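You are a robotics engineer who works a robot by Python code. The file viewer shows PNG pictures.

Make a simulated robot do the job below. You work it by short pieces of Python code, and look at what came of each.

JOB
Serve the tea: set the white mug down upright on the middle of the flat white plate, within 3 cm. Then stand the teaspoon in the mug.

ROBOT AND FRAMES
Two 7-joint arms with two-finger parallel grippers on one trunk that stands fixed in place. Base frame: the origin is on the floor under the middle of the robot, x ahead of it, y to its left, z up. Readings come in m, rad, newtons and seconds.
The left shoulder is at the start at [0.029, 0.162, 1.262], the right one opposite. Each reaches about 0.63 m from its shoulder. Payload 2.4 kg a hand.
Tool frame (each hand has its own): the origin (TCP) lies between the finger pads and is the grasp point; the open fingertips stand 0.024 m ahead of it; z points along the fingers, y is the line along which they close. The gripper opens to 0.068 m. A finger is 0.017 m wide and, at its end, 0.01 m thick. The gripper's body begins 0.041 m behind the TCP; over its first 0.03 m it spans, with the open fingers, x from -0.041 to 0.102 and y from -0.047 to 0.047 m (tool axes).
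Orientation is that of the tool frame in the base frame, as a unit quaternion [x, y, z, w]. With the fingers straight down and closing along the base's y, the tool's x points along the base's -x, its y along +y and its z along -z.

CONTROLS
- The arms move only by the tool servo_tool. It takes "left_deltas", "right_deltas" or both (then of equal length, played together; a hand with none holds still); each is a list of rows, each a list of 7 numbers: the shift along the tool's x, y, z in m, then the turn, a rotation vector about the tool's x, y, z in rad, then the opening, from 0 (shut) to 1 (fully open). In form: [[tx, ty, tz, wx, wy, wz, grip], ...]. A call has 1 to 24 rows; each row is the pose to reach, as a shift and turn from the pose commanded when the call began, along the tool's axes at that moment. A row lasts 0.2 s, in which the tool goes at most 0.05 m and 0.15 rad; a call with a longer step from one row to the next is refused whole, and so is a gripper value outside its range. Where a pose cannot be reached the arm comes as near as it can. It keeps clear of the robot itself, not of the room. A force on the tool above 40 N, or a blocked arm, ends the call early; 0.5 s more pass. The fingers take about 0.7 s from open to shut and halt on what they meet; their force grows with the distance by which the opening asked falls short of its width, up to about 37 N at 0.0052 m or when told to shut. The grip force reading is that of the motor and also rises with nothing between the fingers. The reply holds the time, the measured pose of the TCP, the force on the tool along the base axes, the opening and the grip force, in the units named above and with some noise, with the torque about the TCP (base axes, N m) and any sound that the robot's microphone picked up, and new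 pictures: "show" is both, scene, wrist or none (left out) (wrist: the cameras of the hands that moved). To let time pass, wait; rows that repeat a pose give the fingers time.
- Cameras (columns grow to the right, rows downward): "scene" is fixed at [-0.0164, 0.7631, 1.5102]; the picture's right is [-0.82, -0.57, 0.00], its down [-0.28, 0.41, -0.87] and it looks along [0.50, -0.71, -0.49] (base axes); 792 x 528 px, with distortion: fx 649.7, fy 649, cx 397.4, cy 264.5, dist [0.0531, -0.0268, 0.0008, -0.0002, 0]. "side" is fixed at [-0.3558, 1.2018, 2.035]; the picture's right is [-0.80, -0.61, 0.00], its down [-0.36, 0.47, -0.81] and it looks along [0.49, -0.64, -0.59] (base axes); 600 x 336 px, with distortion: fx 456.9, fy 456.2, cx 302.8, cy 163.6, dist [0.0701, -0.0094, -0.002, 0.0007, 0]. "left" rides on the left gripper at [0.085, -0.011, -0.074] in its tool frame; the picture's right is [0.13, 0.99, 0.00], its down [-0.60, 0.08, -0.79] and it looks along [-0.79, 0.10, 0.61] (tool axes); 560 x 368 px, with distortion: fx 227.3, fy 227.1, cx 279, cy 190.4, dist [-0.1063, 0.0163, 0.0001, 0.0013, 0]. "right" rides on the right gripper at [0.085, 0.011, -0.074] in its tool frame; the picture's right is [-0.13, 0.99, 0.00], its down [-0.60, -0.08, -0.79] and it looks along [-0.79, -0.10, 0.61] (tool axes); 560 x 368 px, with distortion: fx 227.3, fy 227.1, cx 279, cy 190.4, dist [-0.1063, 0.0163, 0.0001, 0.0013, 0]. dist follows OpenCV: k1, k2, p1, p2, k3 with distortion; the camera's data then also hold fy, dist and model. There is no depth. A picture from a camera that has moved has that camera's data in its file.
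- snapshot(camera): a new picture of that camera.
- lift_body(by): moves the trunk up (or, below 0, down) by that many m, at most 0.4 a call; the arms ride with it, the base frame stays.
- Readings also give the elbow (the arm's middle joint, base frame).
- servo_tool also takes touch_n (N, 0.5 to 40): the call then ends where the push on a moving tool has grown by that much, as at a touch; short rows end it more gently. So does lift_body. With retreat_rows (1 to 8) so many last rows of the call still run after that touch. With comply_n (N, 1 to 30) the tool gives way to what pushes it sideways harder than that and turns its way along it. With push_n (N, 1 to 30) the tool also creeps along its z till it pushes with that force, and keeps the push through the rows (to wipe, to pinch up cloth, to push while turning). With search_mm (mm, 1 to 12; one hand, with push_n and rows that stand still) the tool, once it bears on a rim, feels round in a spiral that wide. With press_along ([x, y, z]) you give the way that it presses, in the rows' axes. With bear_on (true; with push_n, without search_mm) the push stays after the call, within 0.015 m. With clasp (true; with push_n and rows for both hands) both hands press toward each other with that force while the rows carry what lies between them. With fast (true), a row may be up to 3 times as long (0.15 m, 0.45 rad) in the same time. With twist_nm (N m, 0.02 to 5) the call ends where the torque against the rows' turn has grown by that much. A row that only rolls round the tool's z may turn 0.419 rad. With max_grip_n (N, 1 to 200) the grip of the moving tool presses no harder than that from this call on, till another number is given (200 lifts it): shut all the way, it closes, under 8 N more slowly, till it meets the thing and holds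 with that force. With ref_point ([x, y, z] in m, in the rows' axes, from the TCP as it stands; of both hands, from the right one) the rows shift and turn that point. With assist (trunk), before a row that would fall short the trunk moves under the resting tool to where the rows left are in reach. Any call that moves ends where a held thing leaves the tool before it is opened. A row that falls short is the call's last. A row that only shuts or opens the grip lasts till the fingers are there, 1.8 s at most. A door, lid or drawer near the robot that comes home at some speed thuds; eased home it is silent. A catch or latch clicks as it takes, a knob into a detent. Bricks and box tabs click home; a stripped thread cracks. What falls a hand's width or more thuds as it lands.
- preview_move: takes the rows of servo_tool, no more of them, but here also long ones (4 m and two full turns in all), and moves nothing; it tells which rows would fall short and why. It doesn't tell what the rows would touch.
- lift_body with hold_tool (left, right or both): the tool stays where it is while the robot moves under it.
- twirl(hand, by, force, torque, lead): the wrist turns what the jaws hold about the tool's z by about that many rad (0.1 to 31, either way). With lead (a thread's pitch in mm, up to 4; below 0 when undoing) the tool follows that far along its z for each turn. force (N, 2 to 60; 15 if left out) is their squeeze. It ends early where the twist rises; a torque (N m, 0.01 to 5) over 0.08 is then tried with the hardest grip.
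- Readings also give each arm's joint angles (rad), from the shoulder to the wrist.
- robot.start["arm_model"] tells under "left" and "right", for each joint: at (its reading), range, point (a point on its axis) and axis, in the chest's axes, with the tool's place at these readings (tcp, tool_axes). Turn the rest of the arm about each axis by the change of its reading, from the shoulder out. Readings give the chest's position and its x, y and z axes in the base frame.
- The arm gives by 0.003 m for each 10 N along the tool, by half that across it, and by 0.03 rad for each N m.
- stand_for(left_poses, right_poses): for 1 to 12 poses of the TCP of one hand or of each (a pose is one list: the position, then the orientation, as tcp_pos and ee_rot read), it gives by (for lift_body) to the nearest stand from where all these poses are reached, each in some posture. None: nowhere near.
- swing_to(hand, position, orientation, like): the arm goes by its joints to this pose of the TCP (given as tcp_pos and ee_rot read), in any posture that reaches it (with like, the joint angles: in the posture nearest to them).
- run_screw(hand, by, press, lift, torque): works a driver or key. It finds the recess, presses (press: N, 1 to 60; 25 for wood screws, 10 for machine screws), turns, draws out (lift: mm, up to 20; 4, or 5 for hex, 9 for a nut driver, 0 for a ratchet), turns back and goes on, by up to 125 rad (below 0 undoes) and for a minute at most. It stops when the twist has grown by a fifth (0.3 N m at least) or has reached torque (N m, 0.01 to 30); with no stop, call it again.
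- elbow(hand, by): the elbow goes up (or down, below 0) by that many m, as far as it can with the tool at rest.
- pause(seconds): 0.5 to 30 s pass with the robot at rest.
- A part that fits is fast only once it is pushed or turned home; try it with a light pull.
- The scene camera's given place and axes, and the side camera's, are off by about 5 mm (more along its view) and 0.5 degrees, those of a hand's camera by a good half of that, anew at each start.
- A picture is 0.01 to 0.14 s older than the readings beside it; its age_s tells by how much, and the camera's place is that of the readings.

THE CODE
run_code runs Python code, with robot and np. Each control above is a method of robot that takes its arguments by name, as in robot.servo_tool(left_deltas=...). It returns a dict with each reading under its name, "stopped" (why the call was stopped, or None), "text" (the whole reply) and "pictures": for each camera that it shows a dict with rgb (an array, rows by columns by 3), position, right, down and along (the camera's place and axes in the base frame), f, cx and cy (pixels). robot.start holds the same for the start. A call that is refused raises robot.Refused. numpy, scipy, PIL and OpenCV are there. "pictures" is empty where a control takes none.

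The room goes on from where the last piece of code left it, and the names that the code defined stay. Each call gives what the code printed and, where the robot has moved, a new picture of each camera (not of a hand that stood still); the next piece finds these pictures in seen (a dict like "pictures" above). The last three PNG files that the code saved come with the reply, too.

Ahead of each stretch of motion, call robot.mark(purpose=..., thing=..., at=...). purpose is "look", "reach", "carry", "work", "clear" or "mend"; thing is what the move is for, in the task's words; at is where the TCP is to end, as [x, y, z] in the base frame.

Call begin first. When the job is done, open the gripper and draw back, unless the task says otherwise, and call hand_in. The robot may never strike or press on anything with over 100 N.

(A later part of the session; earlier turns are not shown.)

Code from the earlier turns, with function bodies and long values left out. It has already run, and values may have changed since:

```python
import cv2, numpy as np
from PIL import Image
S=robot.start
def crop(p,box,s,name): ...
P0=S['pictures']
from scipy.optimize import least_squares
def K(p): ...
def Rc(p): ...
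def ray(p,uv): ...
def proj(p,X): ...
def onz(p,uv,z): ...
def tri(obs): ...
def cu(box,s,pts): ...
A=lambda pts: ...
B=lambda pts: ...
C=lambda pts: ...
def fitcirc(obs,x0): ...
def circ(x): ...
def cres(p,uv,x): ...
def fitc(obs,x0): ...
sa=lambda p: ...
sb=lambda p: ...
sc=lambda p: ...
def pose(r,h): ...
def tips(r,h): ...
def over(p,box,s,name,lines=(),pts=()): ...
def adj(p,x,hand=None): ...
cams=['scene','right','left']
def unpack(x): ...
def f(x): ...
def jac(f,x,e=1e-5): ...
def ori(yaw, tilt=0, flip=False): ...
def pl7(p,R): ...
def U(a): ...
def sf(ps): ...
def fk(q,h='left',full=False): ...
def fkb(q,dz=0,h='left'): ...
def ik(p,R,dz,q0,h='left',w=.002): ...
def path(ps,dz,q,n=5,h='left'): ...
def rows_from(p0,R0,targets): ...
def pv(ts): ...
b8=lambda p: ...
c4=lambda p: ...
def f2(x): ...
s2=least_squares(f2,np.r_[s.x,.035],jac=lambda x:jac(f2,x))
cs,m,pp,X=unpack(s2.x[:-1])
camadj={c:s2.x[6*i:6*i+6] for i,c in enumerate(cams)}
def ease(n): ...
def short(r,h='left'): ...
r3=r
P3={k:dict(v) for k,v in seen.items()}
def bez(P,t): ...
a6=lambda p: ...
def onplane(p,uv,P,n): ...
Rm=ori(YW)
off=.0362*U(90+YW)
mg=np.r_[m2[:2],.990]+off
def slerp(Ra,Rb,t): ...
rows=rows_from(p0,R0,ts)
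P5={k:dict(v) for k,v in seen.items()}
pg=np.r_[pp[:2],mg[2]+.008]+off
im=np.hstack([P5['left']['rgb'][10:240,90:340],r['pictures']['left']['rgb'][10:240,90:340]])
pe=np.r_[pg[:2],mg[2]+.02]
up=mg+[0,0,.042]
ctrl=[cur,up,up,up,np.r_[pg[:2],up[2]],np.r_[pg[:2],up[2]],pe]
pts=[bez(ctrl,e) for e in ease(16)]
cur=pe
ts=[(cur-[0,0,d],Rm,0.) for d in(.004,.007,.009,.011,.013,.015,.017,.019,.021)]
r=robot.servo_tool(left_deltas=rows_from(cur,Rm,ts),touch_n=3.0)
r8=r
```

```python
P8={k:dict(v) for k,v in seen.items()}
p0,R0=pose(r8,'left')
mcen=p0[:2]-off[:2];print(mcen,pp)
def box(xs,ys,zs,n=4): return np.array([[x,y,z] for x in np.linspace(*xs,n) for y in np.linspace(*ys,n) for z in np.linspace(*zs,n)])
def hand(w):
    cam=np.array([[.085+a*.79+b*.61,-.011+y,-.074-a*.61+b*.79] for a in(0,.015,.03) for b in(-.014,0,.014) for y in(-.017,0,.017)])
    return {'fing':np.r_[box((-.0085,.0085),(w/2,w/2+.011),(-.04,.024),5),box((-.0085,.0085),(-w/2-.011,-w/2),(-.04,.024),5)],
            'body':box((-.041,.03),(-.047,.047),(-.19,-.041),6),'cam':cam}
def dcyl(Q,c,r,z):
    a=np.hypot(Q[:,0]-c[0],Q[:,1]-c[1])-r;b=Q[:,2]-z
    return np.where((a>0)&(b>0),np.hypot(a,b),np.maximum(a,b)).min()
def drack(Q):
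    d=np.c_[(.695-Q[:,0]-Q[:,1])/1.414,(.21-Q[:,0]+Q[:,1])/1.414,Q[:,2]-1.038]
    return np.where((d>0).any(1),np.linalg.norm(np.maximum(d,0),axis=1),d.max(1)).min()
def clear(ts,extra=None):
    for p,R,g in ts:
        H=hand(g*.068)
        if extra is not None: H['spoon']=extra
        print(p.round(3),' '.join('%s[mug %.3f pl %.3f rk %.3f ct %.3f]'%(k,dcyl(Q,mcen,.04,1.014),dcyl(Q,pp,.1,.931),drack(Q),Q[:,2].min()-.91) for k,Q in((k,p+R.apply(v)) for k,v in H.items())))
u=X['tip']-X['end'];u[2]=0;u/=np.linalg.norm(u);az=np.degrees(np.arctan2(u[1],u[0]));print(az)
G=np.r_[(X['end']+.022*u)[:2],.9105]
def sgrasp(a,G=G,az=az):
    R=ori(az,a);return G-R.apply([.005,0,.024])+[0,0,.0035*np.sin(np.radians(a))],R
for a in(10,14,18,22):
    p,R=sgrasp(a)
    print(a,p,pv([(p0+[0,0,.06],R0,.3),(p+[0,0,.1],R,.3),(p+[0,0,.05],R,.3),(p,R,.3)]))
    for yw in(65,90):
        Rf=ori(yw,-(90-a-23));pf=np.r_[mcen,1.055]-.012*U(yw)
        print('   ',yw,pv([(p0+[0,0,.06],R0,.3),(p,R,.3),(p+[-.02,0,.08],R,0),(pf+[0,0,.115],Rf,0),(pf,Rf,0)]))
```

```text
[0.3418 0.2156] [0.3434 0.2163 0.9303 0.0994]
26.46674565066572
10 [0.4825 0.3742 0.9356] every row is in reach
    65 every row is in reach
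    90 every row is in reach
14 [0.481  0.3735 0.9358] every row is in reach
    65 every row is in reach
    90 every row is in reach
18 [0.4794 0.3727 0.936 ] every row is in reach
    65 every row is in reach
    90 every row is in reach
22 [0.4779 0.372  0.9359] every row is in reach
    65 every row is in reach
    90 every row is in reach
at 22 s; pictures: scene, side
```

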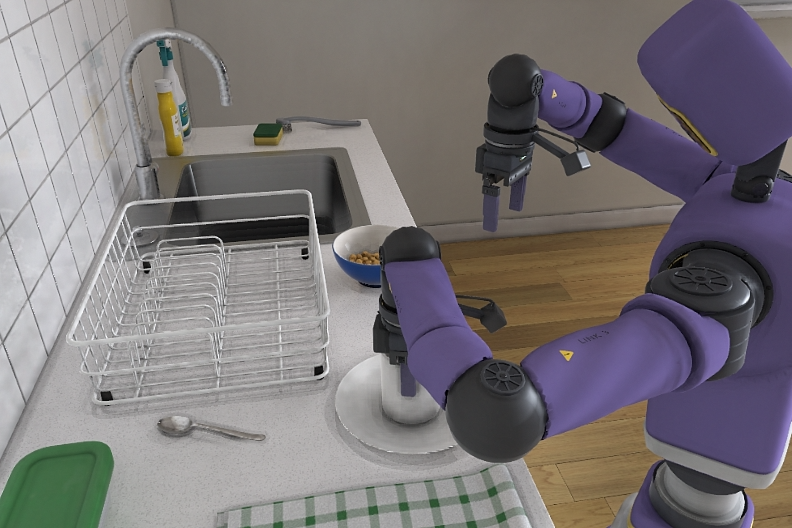

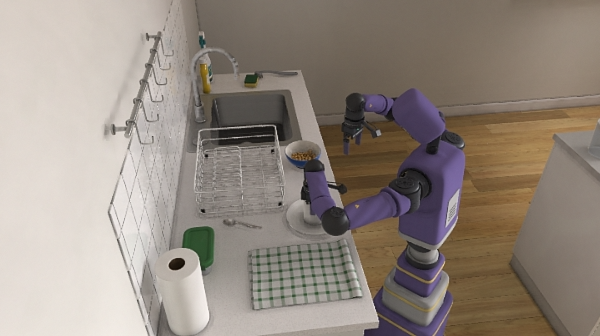

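```python
AL=16
ps,Rs=sgrasp(AL)
pre=ps+[0,0,.035]
pl0=p0-[0,0,.001]
top=pl0+[0,0,.052]
ctrl=[top,top+[0,0,.03],top+[.04,.12,.03],pre+[-.005,.005,.10],pre]
seg1=[(pl0+[0,0,z],R0,.3) for z in(.008,.026,.05)]
ee=np.sin(np.linspace(0,1,10)[1:]*np.pi/2)*.5+.5*ease(9)
seg2=[(bez(ctrl,e),slerp(R0,Rs,e),.3+.1*e) for e in ee]
clear(seg1+seg2+[(ps,Rs,.4)])
print(np.linalg.norm(np.diff([t[0] for t in seg1+seg2],axis=0),axis=1))
```

```text
[0.325 0.248 1.006] fing[mug -0.025 pl 0.051 rk 0.111 ct 0.072] body[mug 0.033 pl 0.116 rk 0.072 ct 0.137] cam[mug 0.077 pl 0.138 rk 0.197 ct 0.159]
[0.325 0.248 1.024] fing[mug -0.014 pl 0.069 rk 0.111 ct 0.090] body[mug 0.051 pl 0.134 rk 0.076 ct 0.155] cam[mug 0.091 pl 0.156 rk 0.203 ct 0.177]
[0.325 0.248 1.048] fing[mug 0.010 pl 0.093 rk 0.111 ct 0.114] body[mug 0.075 pl 0.158 rk 0.087 ct 0.179] cam[mug 0.111 pl 0.180 rk 0.212 ct 0.201]
[0.327 0.254 1.06 ] fing[mug 0.022 pl 0.105 rk 0.107 ct 0.126] body[mug 0.086 pl 0.169 rk 0.094 ct 0.190] cam[mug 0.118 pl 0.190 rk 0.216 ct 0.211]
[0.338 0.275 1.069] fing[mug 0.030 pl 0.113 rk 0.097 ct 0.134] body[mug 0.094 pl 0.177 rk 0.095 ct 0.198] cam[mug 0.118 pl 0.195 rk 0.208 ct 0.216]
[0.361 0.307 1.072] fing[mug 0.047 pl 0.116 rk 0.088 ct 0.137] body[mug 0.096 pl 0.179 rk 0.096 ct 0.200] cam[mug 0.113 pl 0.194 rk 0.188 ct 0.215]
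[0.394 0.338 1.067] fing[mug 0.081 pl 0.112 rk 0.084 ct 0.132] body[mug 0.097 pl 0.173 rk 0.093 ct 0.194] cam[mug 0.104 pl 0.185 rk 0.159 ct 0.206]
[0.429 0.361 1.053] fing[mug 0.115 pl 0.110 rk 0.074 ct 0.118] body[mug 0.105 pl 0.157 rk 0.078 ct 0.178] cam[mug 0.090 pl 0.167 rk 0.128 ct 0.187]
[0.458 0.371 1.03 ] fing[mug 0.137 pl 0.109 rk 0.060 ct 0.094] body[mug 0.112 pl 0.138 rk 0.053 ct 0.153] cam[mug 0.074 pl 0.139 rk 0.100 ct 0.160]
[0.474 0.374 1.002] fing[mug 0.143 pl 0.105 rk 0.050 ct 0.067] body[mug 0.116 pl 0.116 rk 0.028 ct 0.124] cam[mug 0.053 pl 0.109 rk 0.084 ct 0.130]
[0.479 0.373 0.98 ] fing[mug 0.143 pl 0.101 rk 0.046 ct 0.044] body[mug 0.112 pl 0.097 rk 0.020 ct 0.101] cam[mug 0.040 pl 0.084 rk 0.078 ct 0.105]
[0.48  0.373 0.971] fing[mug 0.143 pl 0.099 rk 0.045 ct 0.035] body[mug 0.111 pl 0.090 rk 0.019 ct 0.092] cam[mug 0.038 pl 0.075 rk 0.077 ct 0.096]
[0.48  0.373 0.936] fing[mug 0.143 pl 0.090 rk 0.045 ct 0.000] body[mug 0.101 pl 0.066 rk 0.019 ct 0.057] cam[mug 0.038 pl 0.040 rk 0.077 ct 0.061]
[0.018  0.024  0.0143 0.0253 0.0389 0.0456 0.0443 0.0385 0.032  0.0233
 0.0088]
at 22 s; pictures: none, as the robot has not moved
```

```python
cur=np.r_[pe[:2],p0[2]]
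pl0=cur-[0,0,.001]
robot.mark(purpose="clear",thing="white mug",at=[float(v) for v in pl0+[0,0,.05]])
ts=[(pl0,Rm,0.),(pl0,Rm,.3)]+[(pl0+[0,0,z],Rm,.3) for z in(.008,.028,.052)]
r=robot.servo_tool(left_deltas=rows_from(cur,Rm,ts));cur=ts[-1][0]
print(r['stopped'],r['left_tcp_pos'],r['left_wrist_force'],r['left_grip_width'])
if r['stopped'] is None and abs(r['left_wrist_force'][2])<2:
    robot.mark(purpose="reach",thing="teaspoon",at=[float(v) for v in ps])
    r=robot.servo_tool(left_deltas=rows_from(cur,Rm,seg2));cur=seg2[-1][0]
short(r);r9=r
```

```text
None [0.3256, 0.25, 1.0492] [0.8, 0.6, -0.3] 0.0208
stopped None
clock: 26.5
left_tcp_pos: [0.481, 0.3744, 0.9716]
left_ee_rot: [-0.229, 0.963, 0.033, 0.137]
left_wrist_force: [-0.3, 0.9, -0.1]
left_ft_torque: [0.02, 0.01, -0.02]
left_grip_width: 0.0268
left_gripper_force: 0.0
left_joint angles: [1.497, 0.88, -1.297, 0.922, 1.264, -1.379, 0.497]
left_elbow: [0.2089, 0.332, 1.1235]
left joints allow a turn about the tool's z of: [3.491, -2.443]
trunk travel left (down, up): [-0.354, 0.496]
chest position: [0.0261, 0.0022, 1.1456]
chest axes: [[0.9961, -0.0002, -0.0879], [0.0, 1.0, -0.002], [0.0879, 0.002, 0.9961]]
at 27 s; pictures: scene, left, side
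```

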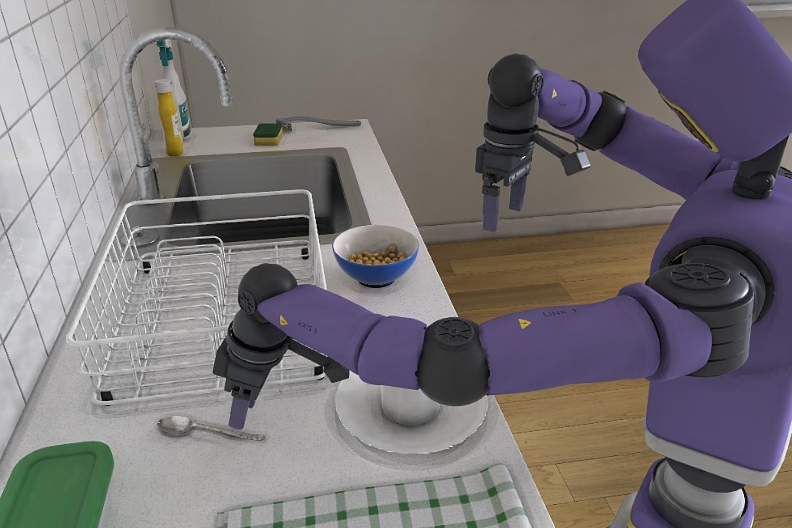

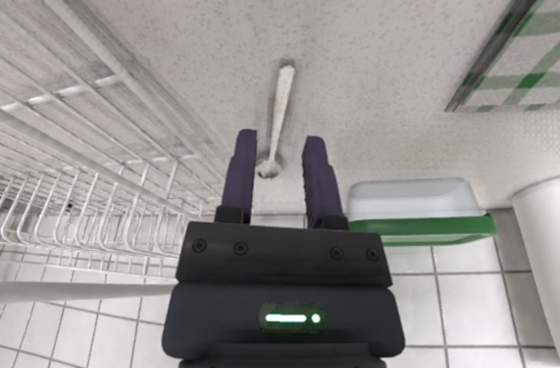

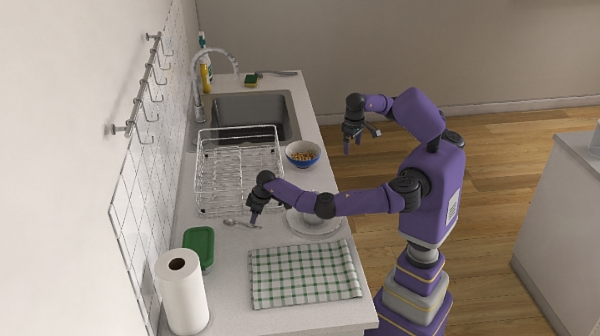

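```python
P9={k:dict(v) for k,v in seen.items()}
L9=adj(P9['left'],camadj['left']);S9=adj(P9['scene'],camadj['scene'])
over(L9,(220,45,340,195),7,'a.png',tips(r9,'left')+[np.array([X['end'],X['neck'],X['tip']])],[G])
over(S9,(145,385,285,460),9,'b.png',tips(r9,'left'),[G,X['end'],X['neck'],X['tip']])
over(adj(P3['left'],camadj['left']),(420,145,495,240),10,'c.png',[],[X['end'],X['neck'],X['tip']])
```

```text
at 27 s; pictures: a.png, b.png, c.png
```

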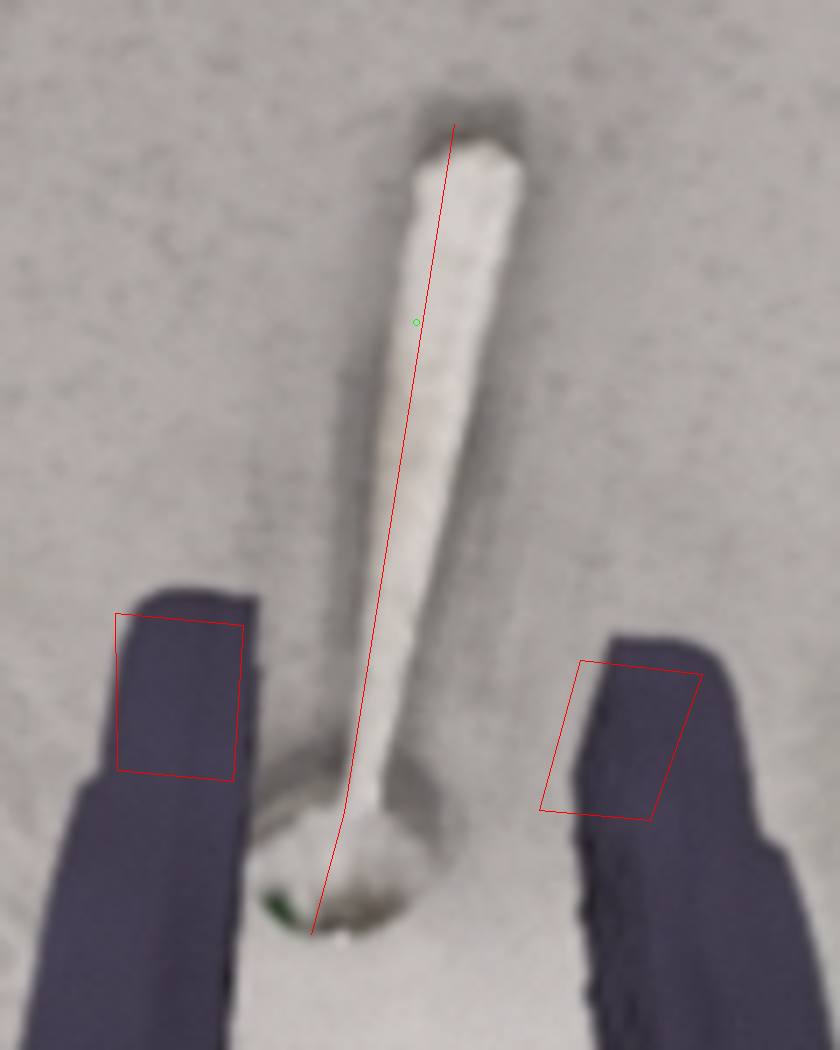

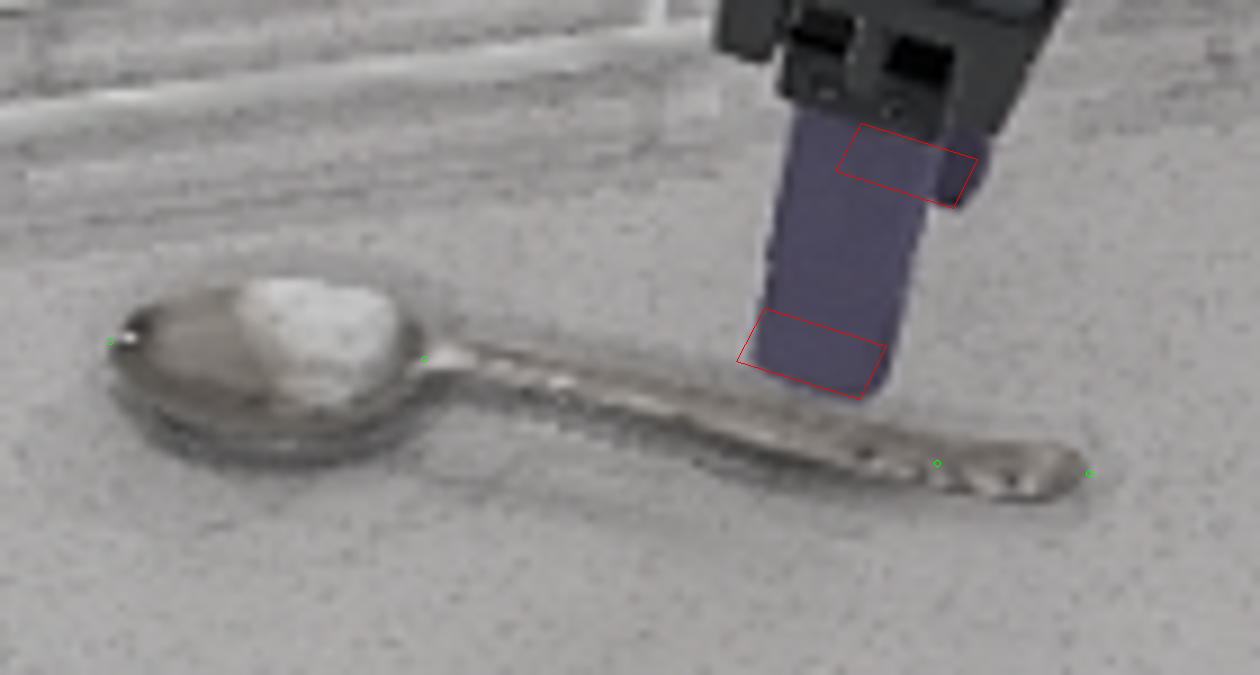

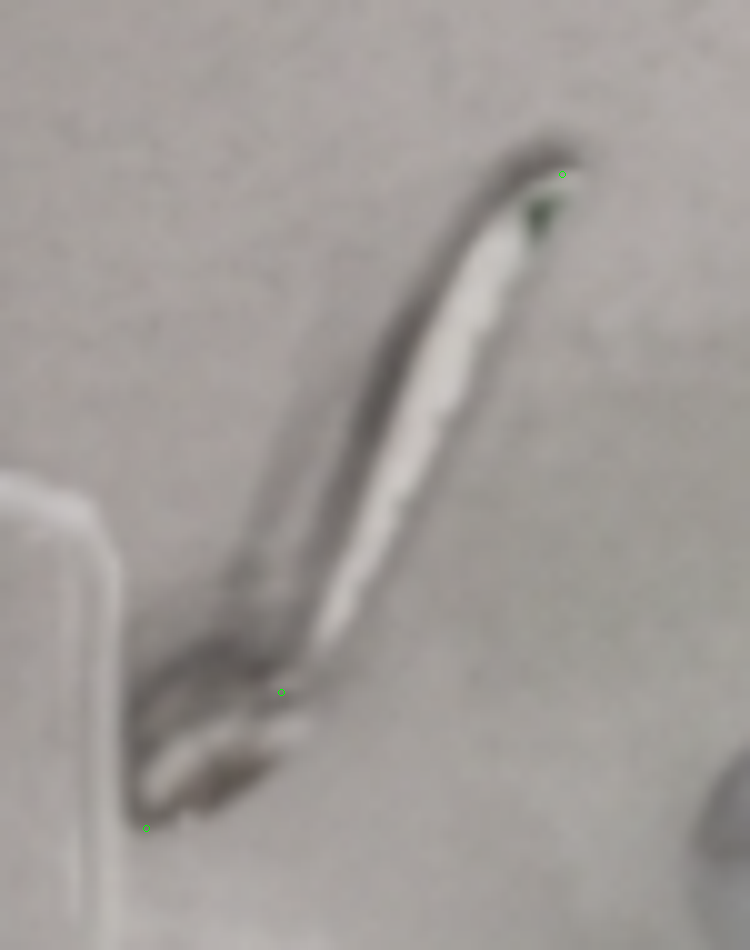

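```python
a7=lambda p:cu((220,45),7,p);b9=lambda p:cu((145,385),9,p);c10=lambda p:cu((420,145),10,p)
t9=tips(r9,'left');t0=tips(S,'left');t3=tips(r3,'left')
fin=[(P9['left'],t9[0][1],a7([(260,597)])[0]),(P9['left'],t9[1][1],a7([(612,636)])[0]),
     (P0['left'],t0[0][1],cu((110,80),4,[(438,186)])[0]),(P0['left'],t0[1][1],cu((110,80),4,[(931,240)])[0]),
     (P3['left'],t3[1][1],cu((110,20),5,[(890,570)])[0])]
so9={'end':[(P9['left'],a7([(474,142)])[0]),(P3['left'],c10([(572,175)])[0])],'neck':[(P9['left'],a7([(360,808)])[0]),(P3['left'],c10([(295,680)])[0])],'tip':[(P9['left'],a7([(340,937)])[0]),(P3['left'],c10([(150,825)])[0])]}
def f3(x):
    r=list(f2(x));cs,m,pp,X=unpack(x[:-1])
    for p,Xk,uv in fin: r+=list((proj(adj(p,x[12:18]),Xk)[0]-uv)/.8)
    for k,v in so9.items():
        for p,uv in v: r+=list((proj(adj(p,x[12:18]),X[k])[0]-uv)/1.)
    return np.array(r)
s3=least_squares(f3,s2.x,jac=lambda x:jac(f3,x))
cs,m_,pp_,X=unpack(s3.x[:-1]);print(s3.x[:18].reshape(3,6),m_,pp_,X,s3.fun.std(),s3.fun[-22:].round(1))
camadj={c:s3.x[6*i:6*i+6] for i,c in enumerate(cams)}
L9=adj(P9['left'],camadj['left']);S9=adj(P9['scene'],camadj['scene'])
cl=onz(L9,a7([(474,142),(466,200),(446,300),(431,400),(410,520),(385,660),(365,780)]),.914);print(cl)
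print('width',np.linalg.norm(np.diff(onz(L9,a7([(403,260),(505,270)]),.914),axis=0)))
u=X['tip']-X['end'];u[2]=0;u/=np.linalg.norm(u);nrm=np.array([-u[1],u[0],0]);print(np.degrees(np.arctan2(u[1],u[0])))
Q=onplane(S9,b9([(1090,470),(1040,468),(960,462),(880,450),(800,432),(700,408),(600,385),(500,363),(440,355)]),X['end'],nrm)
print(np.c_[(Q-X['end'])@u,Q[:,2]])
```

```text
[[ 0.0021  0.0013  0.001   0.0084  0.0046 -0.0012]
 [-0.0031 -0.0008 -0.0019 -0.0014  0.0052 -0.0051]
 [-0.0024  0.0001 -0.0028  0.0092 -0.0088 -0.001 ]] [0.455  0.0996 1.0043 0.039 ] [0.3447 0.2166 0.9295 0.0997] {'end': array([0.4634, 0.3656, 0.9119]), 'neck': array([0.5469, 0.4086, 0.9211]), 'tip': array([0.5896, 0.4294, 0.918 ]), 'f1': array([0.485 , 0.2383, 0.9209]), 'f2': array([0.6857, 0.4361, 0.9172])} 0.9681745339627678 [-1.2  3.3 -3.5  2.6  3.4 -0.9  1.4 -1.7 -0.4 -2.7 -0.3 -1.2 -0.2  0.3
 -0.4  0.3 -0.5  0.8 -2.2 -0.1  0.9  0.2]
[[0.4625 0.3652 0.914 ]
 [0.4673 0.3679 0.914 ]
 [0.4768 0.3727 0.914 ]
 [0.4875 0.3786 0.914 ]
 [0.5029 0.3867 0.914 ]
 [0.5255 0.3985 0.914 ]
 [0.5505 0.4117 0.914 ]]
width 0.008521813118167028
26.83513069280522
[[-0.0007  0.9123]
 [ 0.0066  0.9117]
 [ 0.0182  0.9113]
 [ 0.0296  0.9121]
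 [ 0.041   0.9141]
 [ 0.0551  0.9168]
 [ 0.0693  0.9194]
 [ 0.0835  0.9217]
 [ 0.0922  0.9222]]
at 27 s; pictures: none, as the robot has not moved
```

```python
az=27.0;u=U(az)
G=np.r_[(np.array([.463,.3656,0])+.021*u)[:2],.9095]
ps,Rs2=sgrasp(AL,G,az);print(ps,cur)
ts=[(ps+[0,0,d],Rs2,.33) for d in(.022,.012,.006,.004,.002,.0005,-.001,-.0025,-.004,-.0055)]
r=robot.servo_tool(left_deltas=rows_from(cur,Rs,ts),touch_n=2.5);short(r);r10=r
p,R=pose(r,'left');print(p+R.apply([.0085,0,.024]))
```

```text
[0.4801 0.3743 0.9349] [0.4802 0.3731 0.9709]
stopped stopped in row 8 (left hand): the force on the tool changed by as much as was asked; the commanded pose now lies on the row's line, as far along as the tool got
clock: 29.1
left_tcp_pos: [0.4792, 0.3748, 0.9353]
left_ee_rot: [-0.233, 0.963, 0.032, 0.134]
left_wrist_force: [0.9, 0.0, 0.8]
left_ft_torque: [-0.02, 0.01, 0.01]
left_grip_width: 0.0226
left_gripper_force: 0.2
left_joint angles: [1.412, 0.86, -1.292, 0.885, 1.257, -1.293, 0.499]
left_elbow: [0.2119, 0.3293, 1.1058]
left joints allow a turn about the tool's z of: [3.491, -2.618]
trunk travel left (down, up): [-0.358, 0.492]
chest position: [0.026, 0.002, 1.1456]
chest axes: [[0.9961, -0.0002, -0.0877], [0.0, 1.0, -0.0019], [0.0877, 0.0018, 0.9961]]
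stopped in row 8 (left hand): the force on the tool changed by as much as was asked; the commanded pose now lies on the row's line, as far along as the tool got
[0.4778 0.374  0.9099]
at 29 s; pictures: scene, left, side
```

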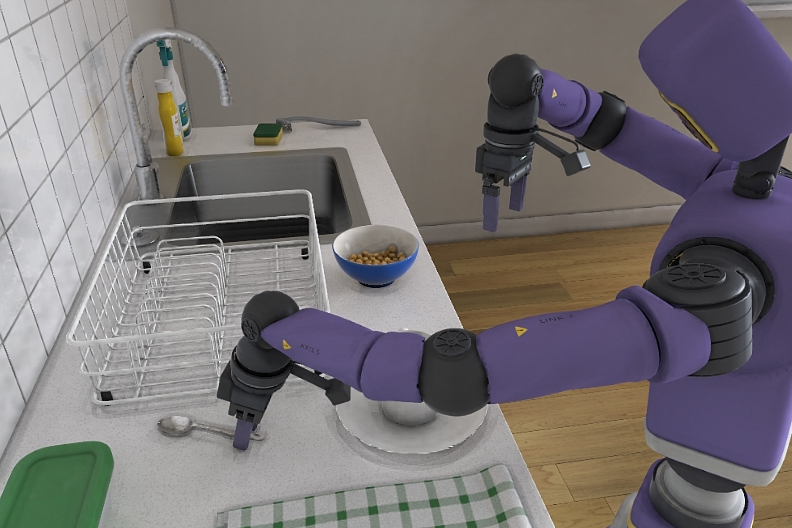

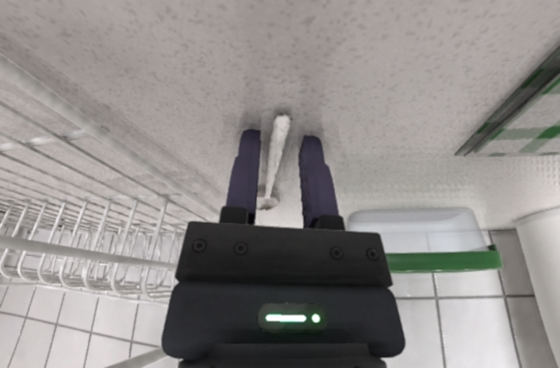

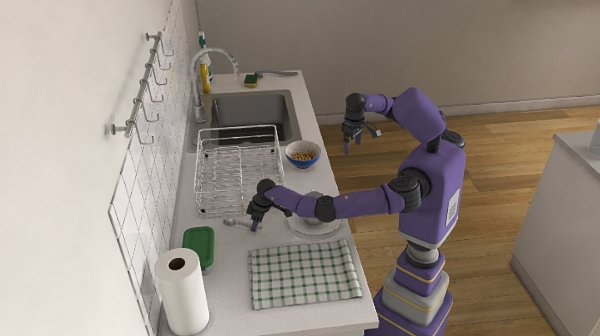

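```python
P10={k:dict(v) for k,v in seen.items()}
cur=np.r_[ps[:2],r10['left_tcp_pos'][2]];Rs=Rs2
r=robot.servo_tool(left_deltas=rows_from(cur,Rs,[(cur,Rs,0.)]),max_grip_n=20,show='wrist');short(r);r11=r
if r['left_grip_width']>.004:
    robot.mark(purpose="carry",thing="teaspoon",at=[.342,.205,1.055])
    ts=[(cur+[0,0,d]-u*d*.2,Rs,0.) for d in(.004,.014,.026,.032)]
    r=robot.servo_tool(left_deltas=rows_from(cur,Rs,ts),show='wrist');short(r);r12=r;cur=ts[-1][0]
    im=np.hstack([r11['pictures']['left']['rgb'][90:240,220:340],r['pictures']['left']['rgb'][90:240,220:340]])
    Image.fromarray(im).resize((1440,900),Image.BICUBIC).save('a.png')
```

```text
stopped None
clock: 30.3
left_tcp_pos: [0.4791, 0.3747, 0.9353]
left_ee_rot: [-0.233, 0.963, 0.032, 0.134]
left_wrist_force: [0.5, 1.9, 1.9]
left_mean force: [0.12, 0.22, 1.21]
left_ft_torque: [0.04, 0.0, 0.01]
left_grip_width: 0.0083
left_gripper_force: 26.3
left_joint angles: [1.412, 0.86, -1.292, 0.885, 1.257, -1.295, 0.499]
left_elbow: [0.2119, 0.3293, 1.1058]
left joints allow a turn about the tool's z of: [3.491, -2.618]
trunk travel left (down, up): [-0.358, 0.492]
chest position: [0.0259, 0.002, 1.1456]
chest axes: [[0.9961, -0.0002, -0.0877], [0.0, 1.0, -0.0019], [0.0877, 0.0019, 0.9961]]
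stopped None
clock: 31.5
left_tcp_pos: [0.4723, 0.3725, 0.9678]
left_ee_rot: [-0.233, 0.963, 0.032, 0.133]
left_wrist_force: [-0.1, 0.3, -1.3]
left_ft_torque: [-0.01, 0.01, 0.0]
left_grip_width: 0.0083
left_gripper_force: 26.6
left_joint angles: [1.466, 0.918, -1.272, 1.0, 1.251, -1.391, 0.543]
left_elbow: [0.2037, 0.3343, 1.1199]
left joints allow a turn about the tool's z of: [3.491, -2.443]
trunk travel left (down, up): [-0.358, 0.492]
chest position: [0.0261, 0.0022, 1.1456]
chest axes: [[0.9961, -0.0002, -0.0879], [0.0, 1.0, -0.002], [0.0879, 0.002, 0.9961]]
at 32 s; pictures: scene, left, side, a.png
```

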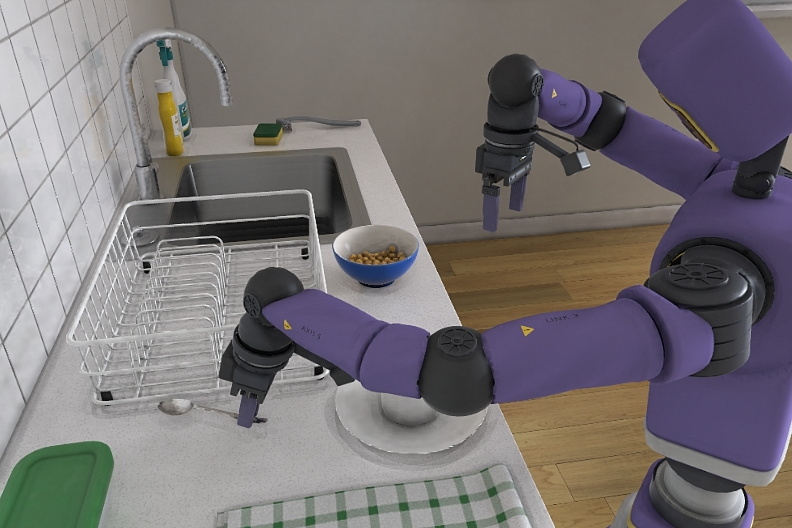

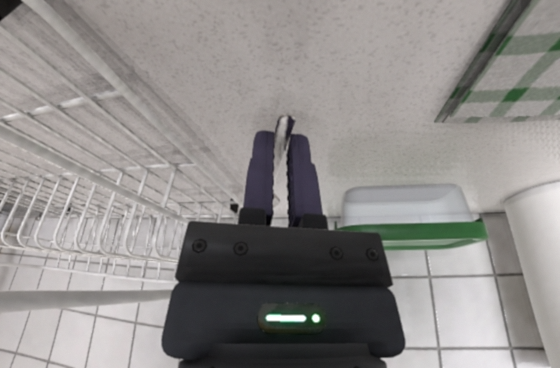

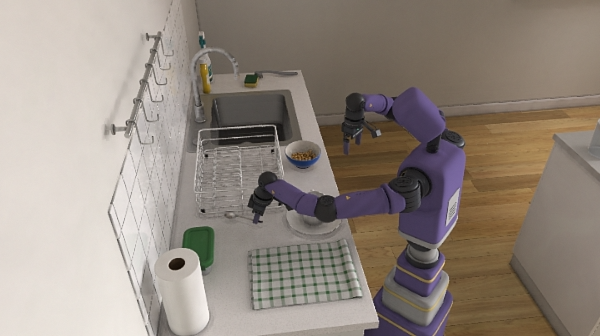

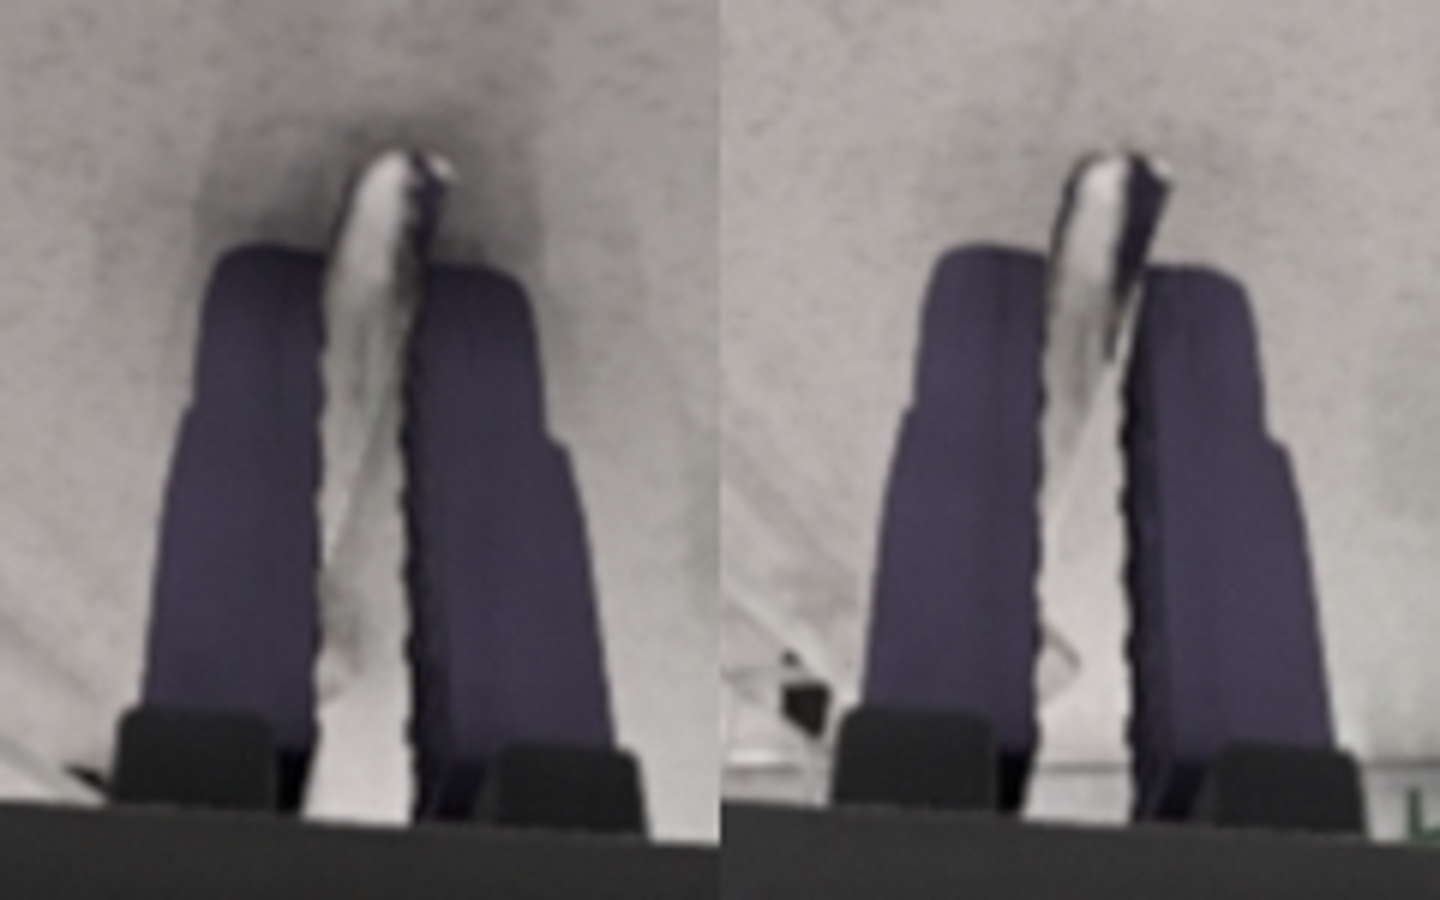

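```python
P12={k:dict(v) for k,v in seen.items()}
p11,R11=pose(r11,'left');p12,R12=pose(r12,'left')
prof=[(0,.9125),(.018,.9115),(.04,.914),(.07,.9194),(.093,.922),(.115,.912),(.141,.918)]
e0=np.array([.463,.3656,0])
spw=np.array([e0+d*u+[0,0,z] for d,z in prof])
spt=R11.inv().apply(spw-p11);print(spt)
over(adj(P12['scene'],camadj['scene']),(145,375,285,445),9,'a.png',[p12+R12.apply(spt)])
over(adj(P12['side'],np.zeros(6)),(210,195,280,235),14,'b.png',[p12+R12.apply(spt)])
over(adj(P12['left'],camadj['left']),(240,100,320,230),7,'c.png',[p12+R12.apply(spt)])
```

```text
[[ 0.024  -0.0007  0.0169]
 [ 0.007  -0.0008  0.0228]
 [-0.0149 -0.0009  0.0264]
 [-0.0452 -0.001   0.0294]
 [-0.0681 -0.001   0.0331]
 [-0.0865 -0.0011  0.0487]
 [-0.1132 -0.0012  0.0501]]
at 32 s; pictures: a.png, b.png, c.png
```

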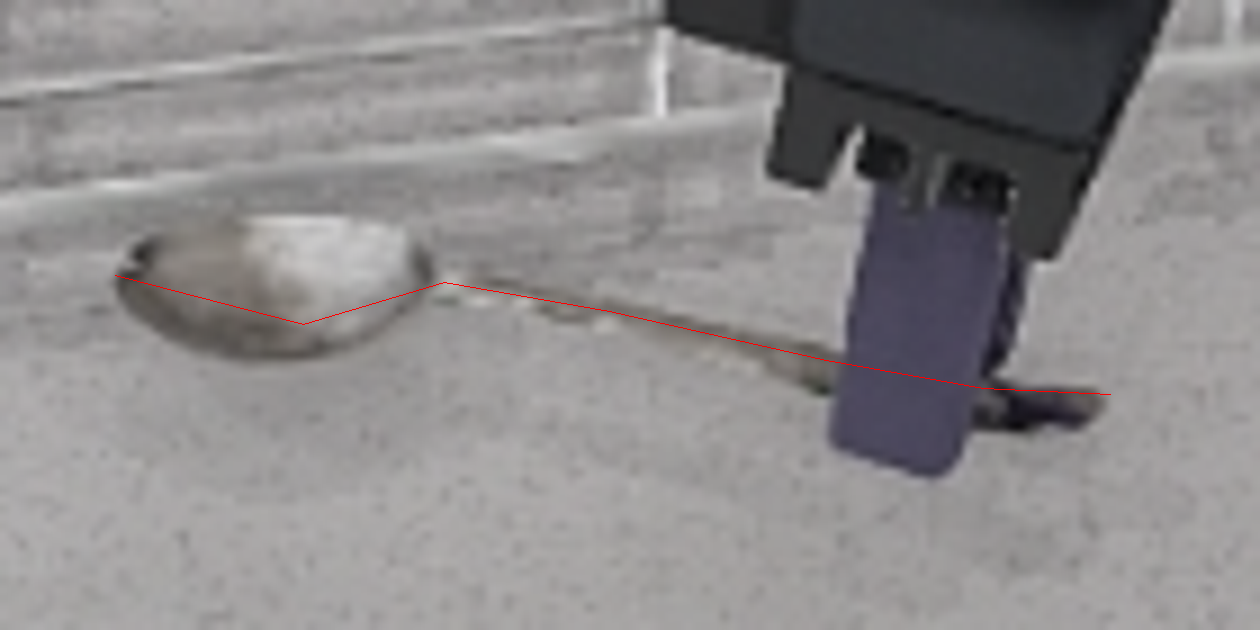

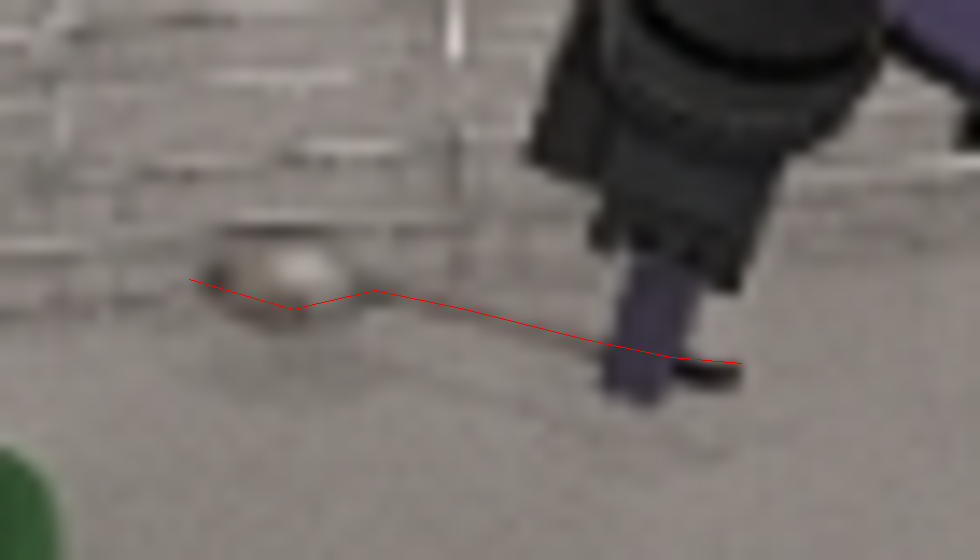

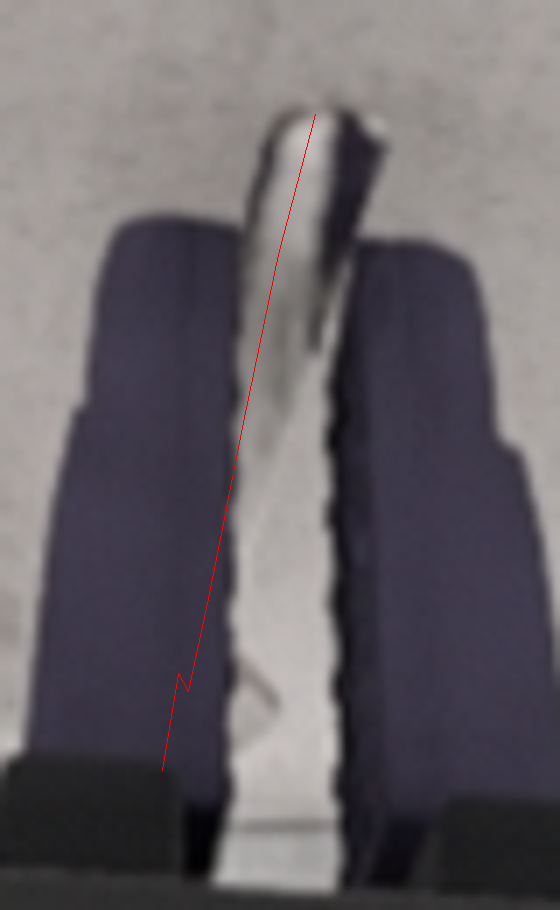

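```python
Rp=robot.snapshot(camera='right')['pictures']['right'];R12c=adj(Rp,camadj['right'])
mm=np.r_[mcen,1.0125,.039]
over(R12c,(365,0,535,130),6,'a.png',[circ(mm),circ(pp)])
spt[:,1]=0;tipt=spt[-1]
YF=80;Rf=ori(YF,-54)
tipF=np.r_[mcen+[.001,.0005],.924]+.013*U(YF)
pf=tipF-Rf.apply(tipt);hov=pf+[0,0,.118];print(pf,hov)
ctrl=[cur,cur+[-.025,-.012,.09],hov+[.05,.06,.015],hov]
E=ease(18)
seg=[(bez(ctrl,e),slerp(Rs,Rf,e**1.15),0.) for e in E]
spx=np.r_[spt,spt[5]+[0,.015,-.005],spt[5]-[0,.015,.005]]
clear(seg,spx)
print(max((a[1].inv()*b[1]).magnitude() for a,b in zip(seg[:-1],seg[1:])))
rows=rows_from(cur,Rs,seg)
print(robot.preview_move(left_deltas=rows+rows_from(cur,Rs,[(pf+[0,0,.05],Rf,0),(pf,Rf,0)]))['text'])
```

```text
[0.3405 0.2033 1.045 ] [0.3405 0.2033 1.163 ]
Traceback (most recent call last):
  File "code32", line 12, in <module>
    spx=np.r_[spt,spt[5]+[0,.015,-.005],spt[5]-[0,.015,.005]]
        ~~~~~^^^^^^^^^^^^^^^^^^^^^^^^^^^^^^^^^^^^^^^^^^^^^^^^
ValueError: all the input arrays must have same number of dimensions, but the array at index 0 has 2 dimension(s) and the array at index 1 has 1 dimension(s)
at 32 s; pictures: a.png
```

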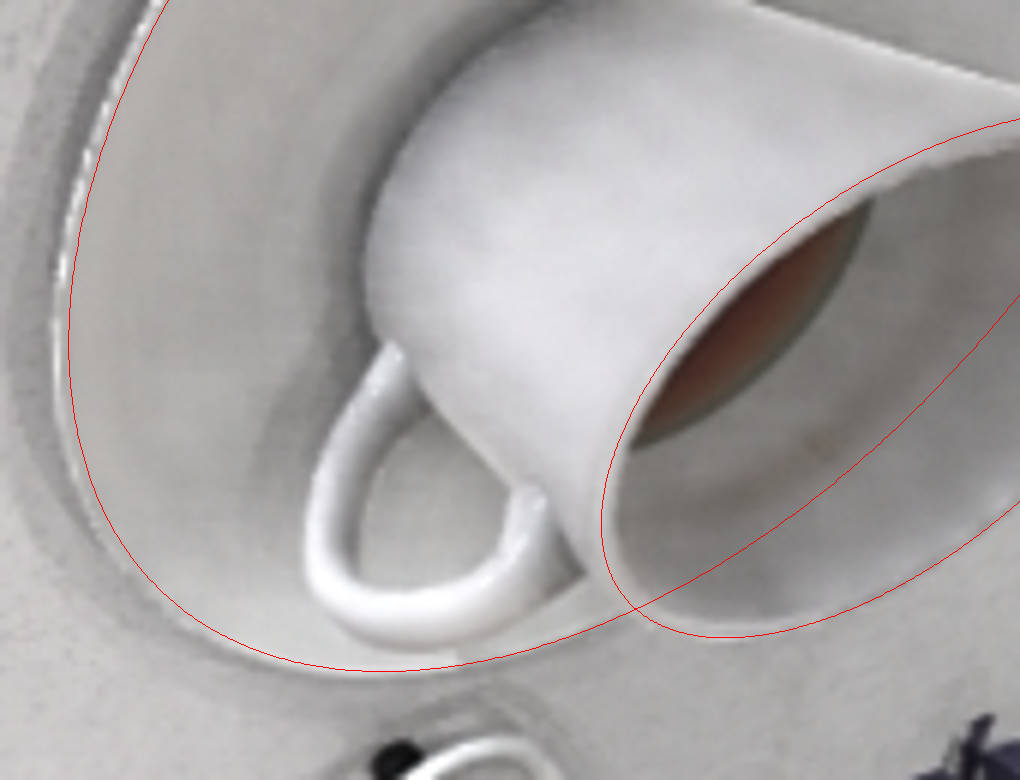

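```python
spx=np.vstack([spt,spt[5]+[0,.015,-.005],spt[5]-[0,.015,.005]])
clear(seg,spx)
print(max((a[1].inv()*b[1]).magnitude() for a,b in zip(seg[:-1],seg[1:])))
rows=rows_from(cur,Rs,seg)
print(robot.preview_move(left_deltas=rows+rows_from(cur,Rs,[(pf+[0,0,.05],Rf,0),(pf,Rf,0)]))['text'])
```

```text
[0.474 0.371 0.969] fing[mug 0.142 pl 0.097 rk 0.061 ct 0.034] body[mug 0.105 pl 0.086 rk 0.023 ct 0.091] cam[mug 0.033 pl 0.074 rk 0.079 ct 0.095] spoon[mug 0.147 pl 0.087 rk 0.032 ct 0.036]
[0.472 0.37  0.976] fing[mug 0.141 pl 0.096 rk 0.061 ct 0.040] body[mug 0.106 pl 0.091 rk 0.023 ct 0.097] cam[mug 0.033 pl 0.082 rk 0.079 ct 0.102] spoon[mug 0.145 pl 0.086 rk 0.034 ct 0.041]
[0.469 0.368 0.986] fing[mug 0.139 pl 0.095 rk 0.062 ct 0.050] body[mug 0.108 pl 0.101 rk 0.025 ct 0.108] cam[mug 0.038 pl 0.095 rk 0.079 ct 0.116] spoon[mug 0.140 pl 0.085 rk 0.036 ct 0.048]
[0.464 0.364 1.   ] fing[mug 0.137 pl 0.094 rk 0.063 ct 0.064] body[mug 0.108 pl 0.115 rk 0.029 ct 0.123] cam[mug 0.052 pl 0.114 rk 0.079 ct 0.135] spoon[mug 0.133 pl 0.086 rk 0.039 ct 0.058]
[0.458 0.358 1.018] fing[mug 0.132 pl 0.096 rk 0.063 ct 0.082] body[mug 0.110 pl 0.132 rk 0.039 ct 0.141] cam[mug 0.070 pl 0.137 rk 0.082 ct 0.158] spoon[mug 0.122 pl 0.090 rk 0.043 ct 0.069]
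[0.45  0.349 1.038] fing[mug 0.121 pl 0.103 rk 0.062 ct 0.103] body[mug 0.116 pl 0.152 rk 0.055 ct 0.163] cam[mug 0.091 pl 0.165 rk 0.095 ct 0.186] spoon[mug 0.109 pl 0.101 rk 0.046 ct 0.083]
[0.44  0.337 1.06 ] fing[mug 0.107 pl 0.114 rk 0.061 ct 0.125] body[mug 0.125 pl 0.172 rk 0.073 ct 0.183] cam[mug 0.118 pl 0.196 rk 0.116 ct 0.217] spoon[mug 0.096 pl 0.116 rk 0.049 ct 0.095]
[0.429 0.322 1.083] fing[mug 0.097 pl 0.131 rk 0.062 ct 0.147] body[mug 0.136 pl 0.192 rk 0.091 ct 0.200] cam[mug 0.146 pl 0.227 rk 0.143 ct 0.248] spoon[mug 0.091 pl 0.132 rk 0.051 ct 0.106]
[0.417 0.305 1.105] fing[mug 0.093 pl 0.148 rk 0.070 ct 0.168] body[mug 0.148 pl 0.208 rk 0.107 ct 0.216] cam[mug 0.174 pl 0.257 rk 0.170 ct 0.278] spoon[mug 0.095 pl 0.135 rk 0.053 ct 0.117]
[0.404 0.288 1.124] fing[mug 0.097 pl 0.166 rk 0.081 ct 0.187] body[mug 0.160 pl 0.215 rk 0.120 ct 0.229] cam[mug 0.201 pl 0.284 rk 0.197 ct 0.305] spoon[mug 0.100 pl 0.129 rk 0.055 ct 0.126]
[0.391 0.27  1.14 ] fing[mug 0.103 pl 0.182 rk 0.095 ct 0.203] body[mug 0.163 pl 0.220 rk 0.129 ct 0.239] cam[mug 0.224 pl 0.307 rk 0.219 ct 0.328] spoon[mug 0.097 pl 0.121 rk 0.059 ct 0.132]
[0.379 0.253 1.151] fing[mug 0.112 pl 0.195 rk 0.110 ct 0.216] body[mug 0.159 pl 0.225 rk 0.134 ct 0.246] cam[mug 0.241 pl 0.324 rk 0.236 ct 0.345] spoon[mug 0.075 pl 0.117 rk 0.061 ct 0.136]
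[0.368 0.238 1.159] fing[mug 0.120 pl 0.203 rk 0.125 ct 0.224] body[mug 0.155 pl 0.228 rk 0.136 ct 0.249] cam[mug 0.252 pl 0.335 rk 0.247 ct 0.356] spoon[mug 0.059 pl 0.117 rk 0.064 ct 0.138]
[0.358 0.226 1.163] fing[mug 0.125 pl 0.208 rk 0.137 ct 0.229] body[mug 0.151 pl 0.229 rk 0.134 ct 0.250] cam[mug 0.259 pl 0.342 rk 0.252 ct 0.363] spoon[mug 0.040 pl 0.117 rk 0.074 ct 0.138]
[0.351 0.216 1.164] fing[mug 0.128 pl 0.211 rk 0.146 ct 0.232] body[mug 0.147 pl 0.227 rk 0.132 ct 0.248] cam[mug 0.262 pl 0.345 rk 0.253 ct 0.366] spoon[mug 0.032 pl 0.115 rk 0.085 ct 0.136]
[0.345 0.209 1.164] fing[mug 0.128 pl 0.211 rk 0.152 ct 0.232] body[mug 0.143 pl 0.225 rk 0.131 ct 0.246] cam[mug 0.262 pl 0.345 rk 0.252 ct 0.366] spoon[mug 0.030 pl 0.113 rk 0.094 ct 0.134]
[0.342 0.205 1.163] fing[mug 0.128 pl 0.211 rk 0.156 ct 0.232] body[mug 0.141 pl 0.224 rk 0.129 ct 0.245] cam[mug 0.261 pl 0.344 rk 0.251 ct 0.365] spoon[mug 0.029 pl 0.112 rk 0.100 ct 0.133]
[0.341 0.203 1.163] fing[mug 0.128 pl 0.211 rk 0.157 ct 0.232] body[mug 0.140 pl 0.223 rk 0.129 ct 0.244] cam[mug 0.261 pl 0.344 rk 0.251 ct 0.365] spoon[mug 0.028 pl 0.111 rk 0.102 ct 0.132]
0.13628522813040825
every row is in reach
at 32 s; pictures: scene, side
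```

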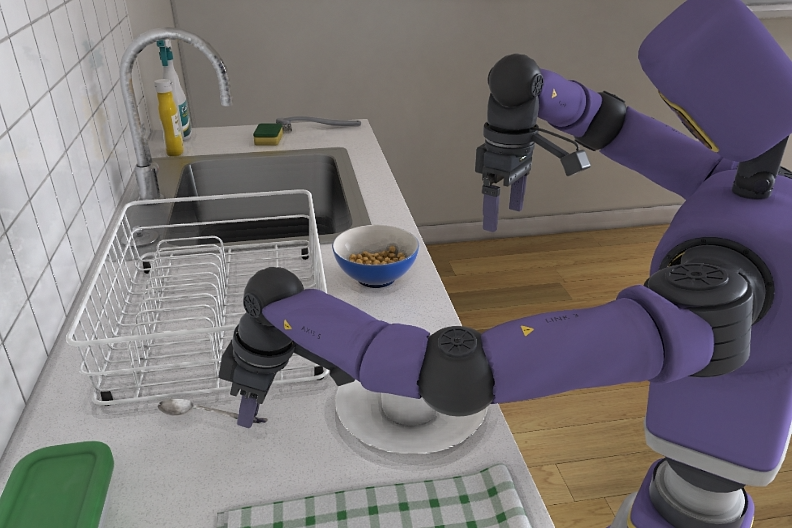

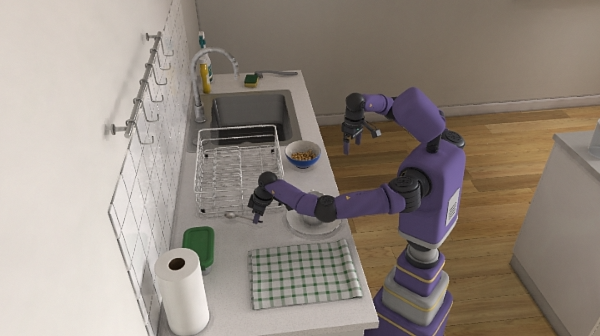

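```python
robot.mark(purpose="carry",thing="teaspoon",at=[float(v) for v in pf])
r=robot.servo_tool(left_deltas=rows);short(r);r13=r;cur=hov
p13,R13=pose(r,'left')
Rp=robot.snapshot(camera='right')['pictures']['right'];Sp=robot.snapshot(camera='scene')['pictures']['scene']
over(adj(Rp,camadj['right']),(400,0,560,200),5,'a.png',[circ(mm),p13+R13.apply(spt)])
over(adj(Sp,camadj['scene']),(340,230,500,440),5,'b.png',[circ(mm),p13+R13.apply(spt)])
```

```text
stopped None
clock: 36.0
left_tcp_pos: [0.339, 0.2039, 1.1631]
left_ee_rot: [-0.572, 0.683, -0.292, -0.349]
left_wrist_force: [0.1, -0.8, -0.1]
left_ft_torque: [0.03, -0.02, 0.03]
left_grip_width: 0.0082
left_gripper_force: 26.5
left_joint angles: [1.901, 1.157, -1.417, 1.45, 2.567, -1.693, 1.96]
left_elbow: [0.1566, 0.3706, 1.1766]
left joints allow a turn about the tool's z of: [5.236, -1.222]
trunk travel left (down, up): [-0.358, 0.492]
chest position: [0.0253, 0.0023, 1.1455]
chest axes: [[0.9962, -0.0002, -0.087], [0.0, 1.0, -0.0019], [0.087, 0.0019, 0.9962]]
at 36 s; pictures: scene, left, side, a.png, b.png
```

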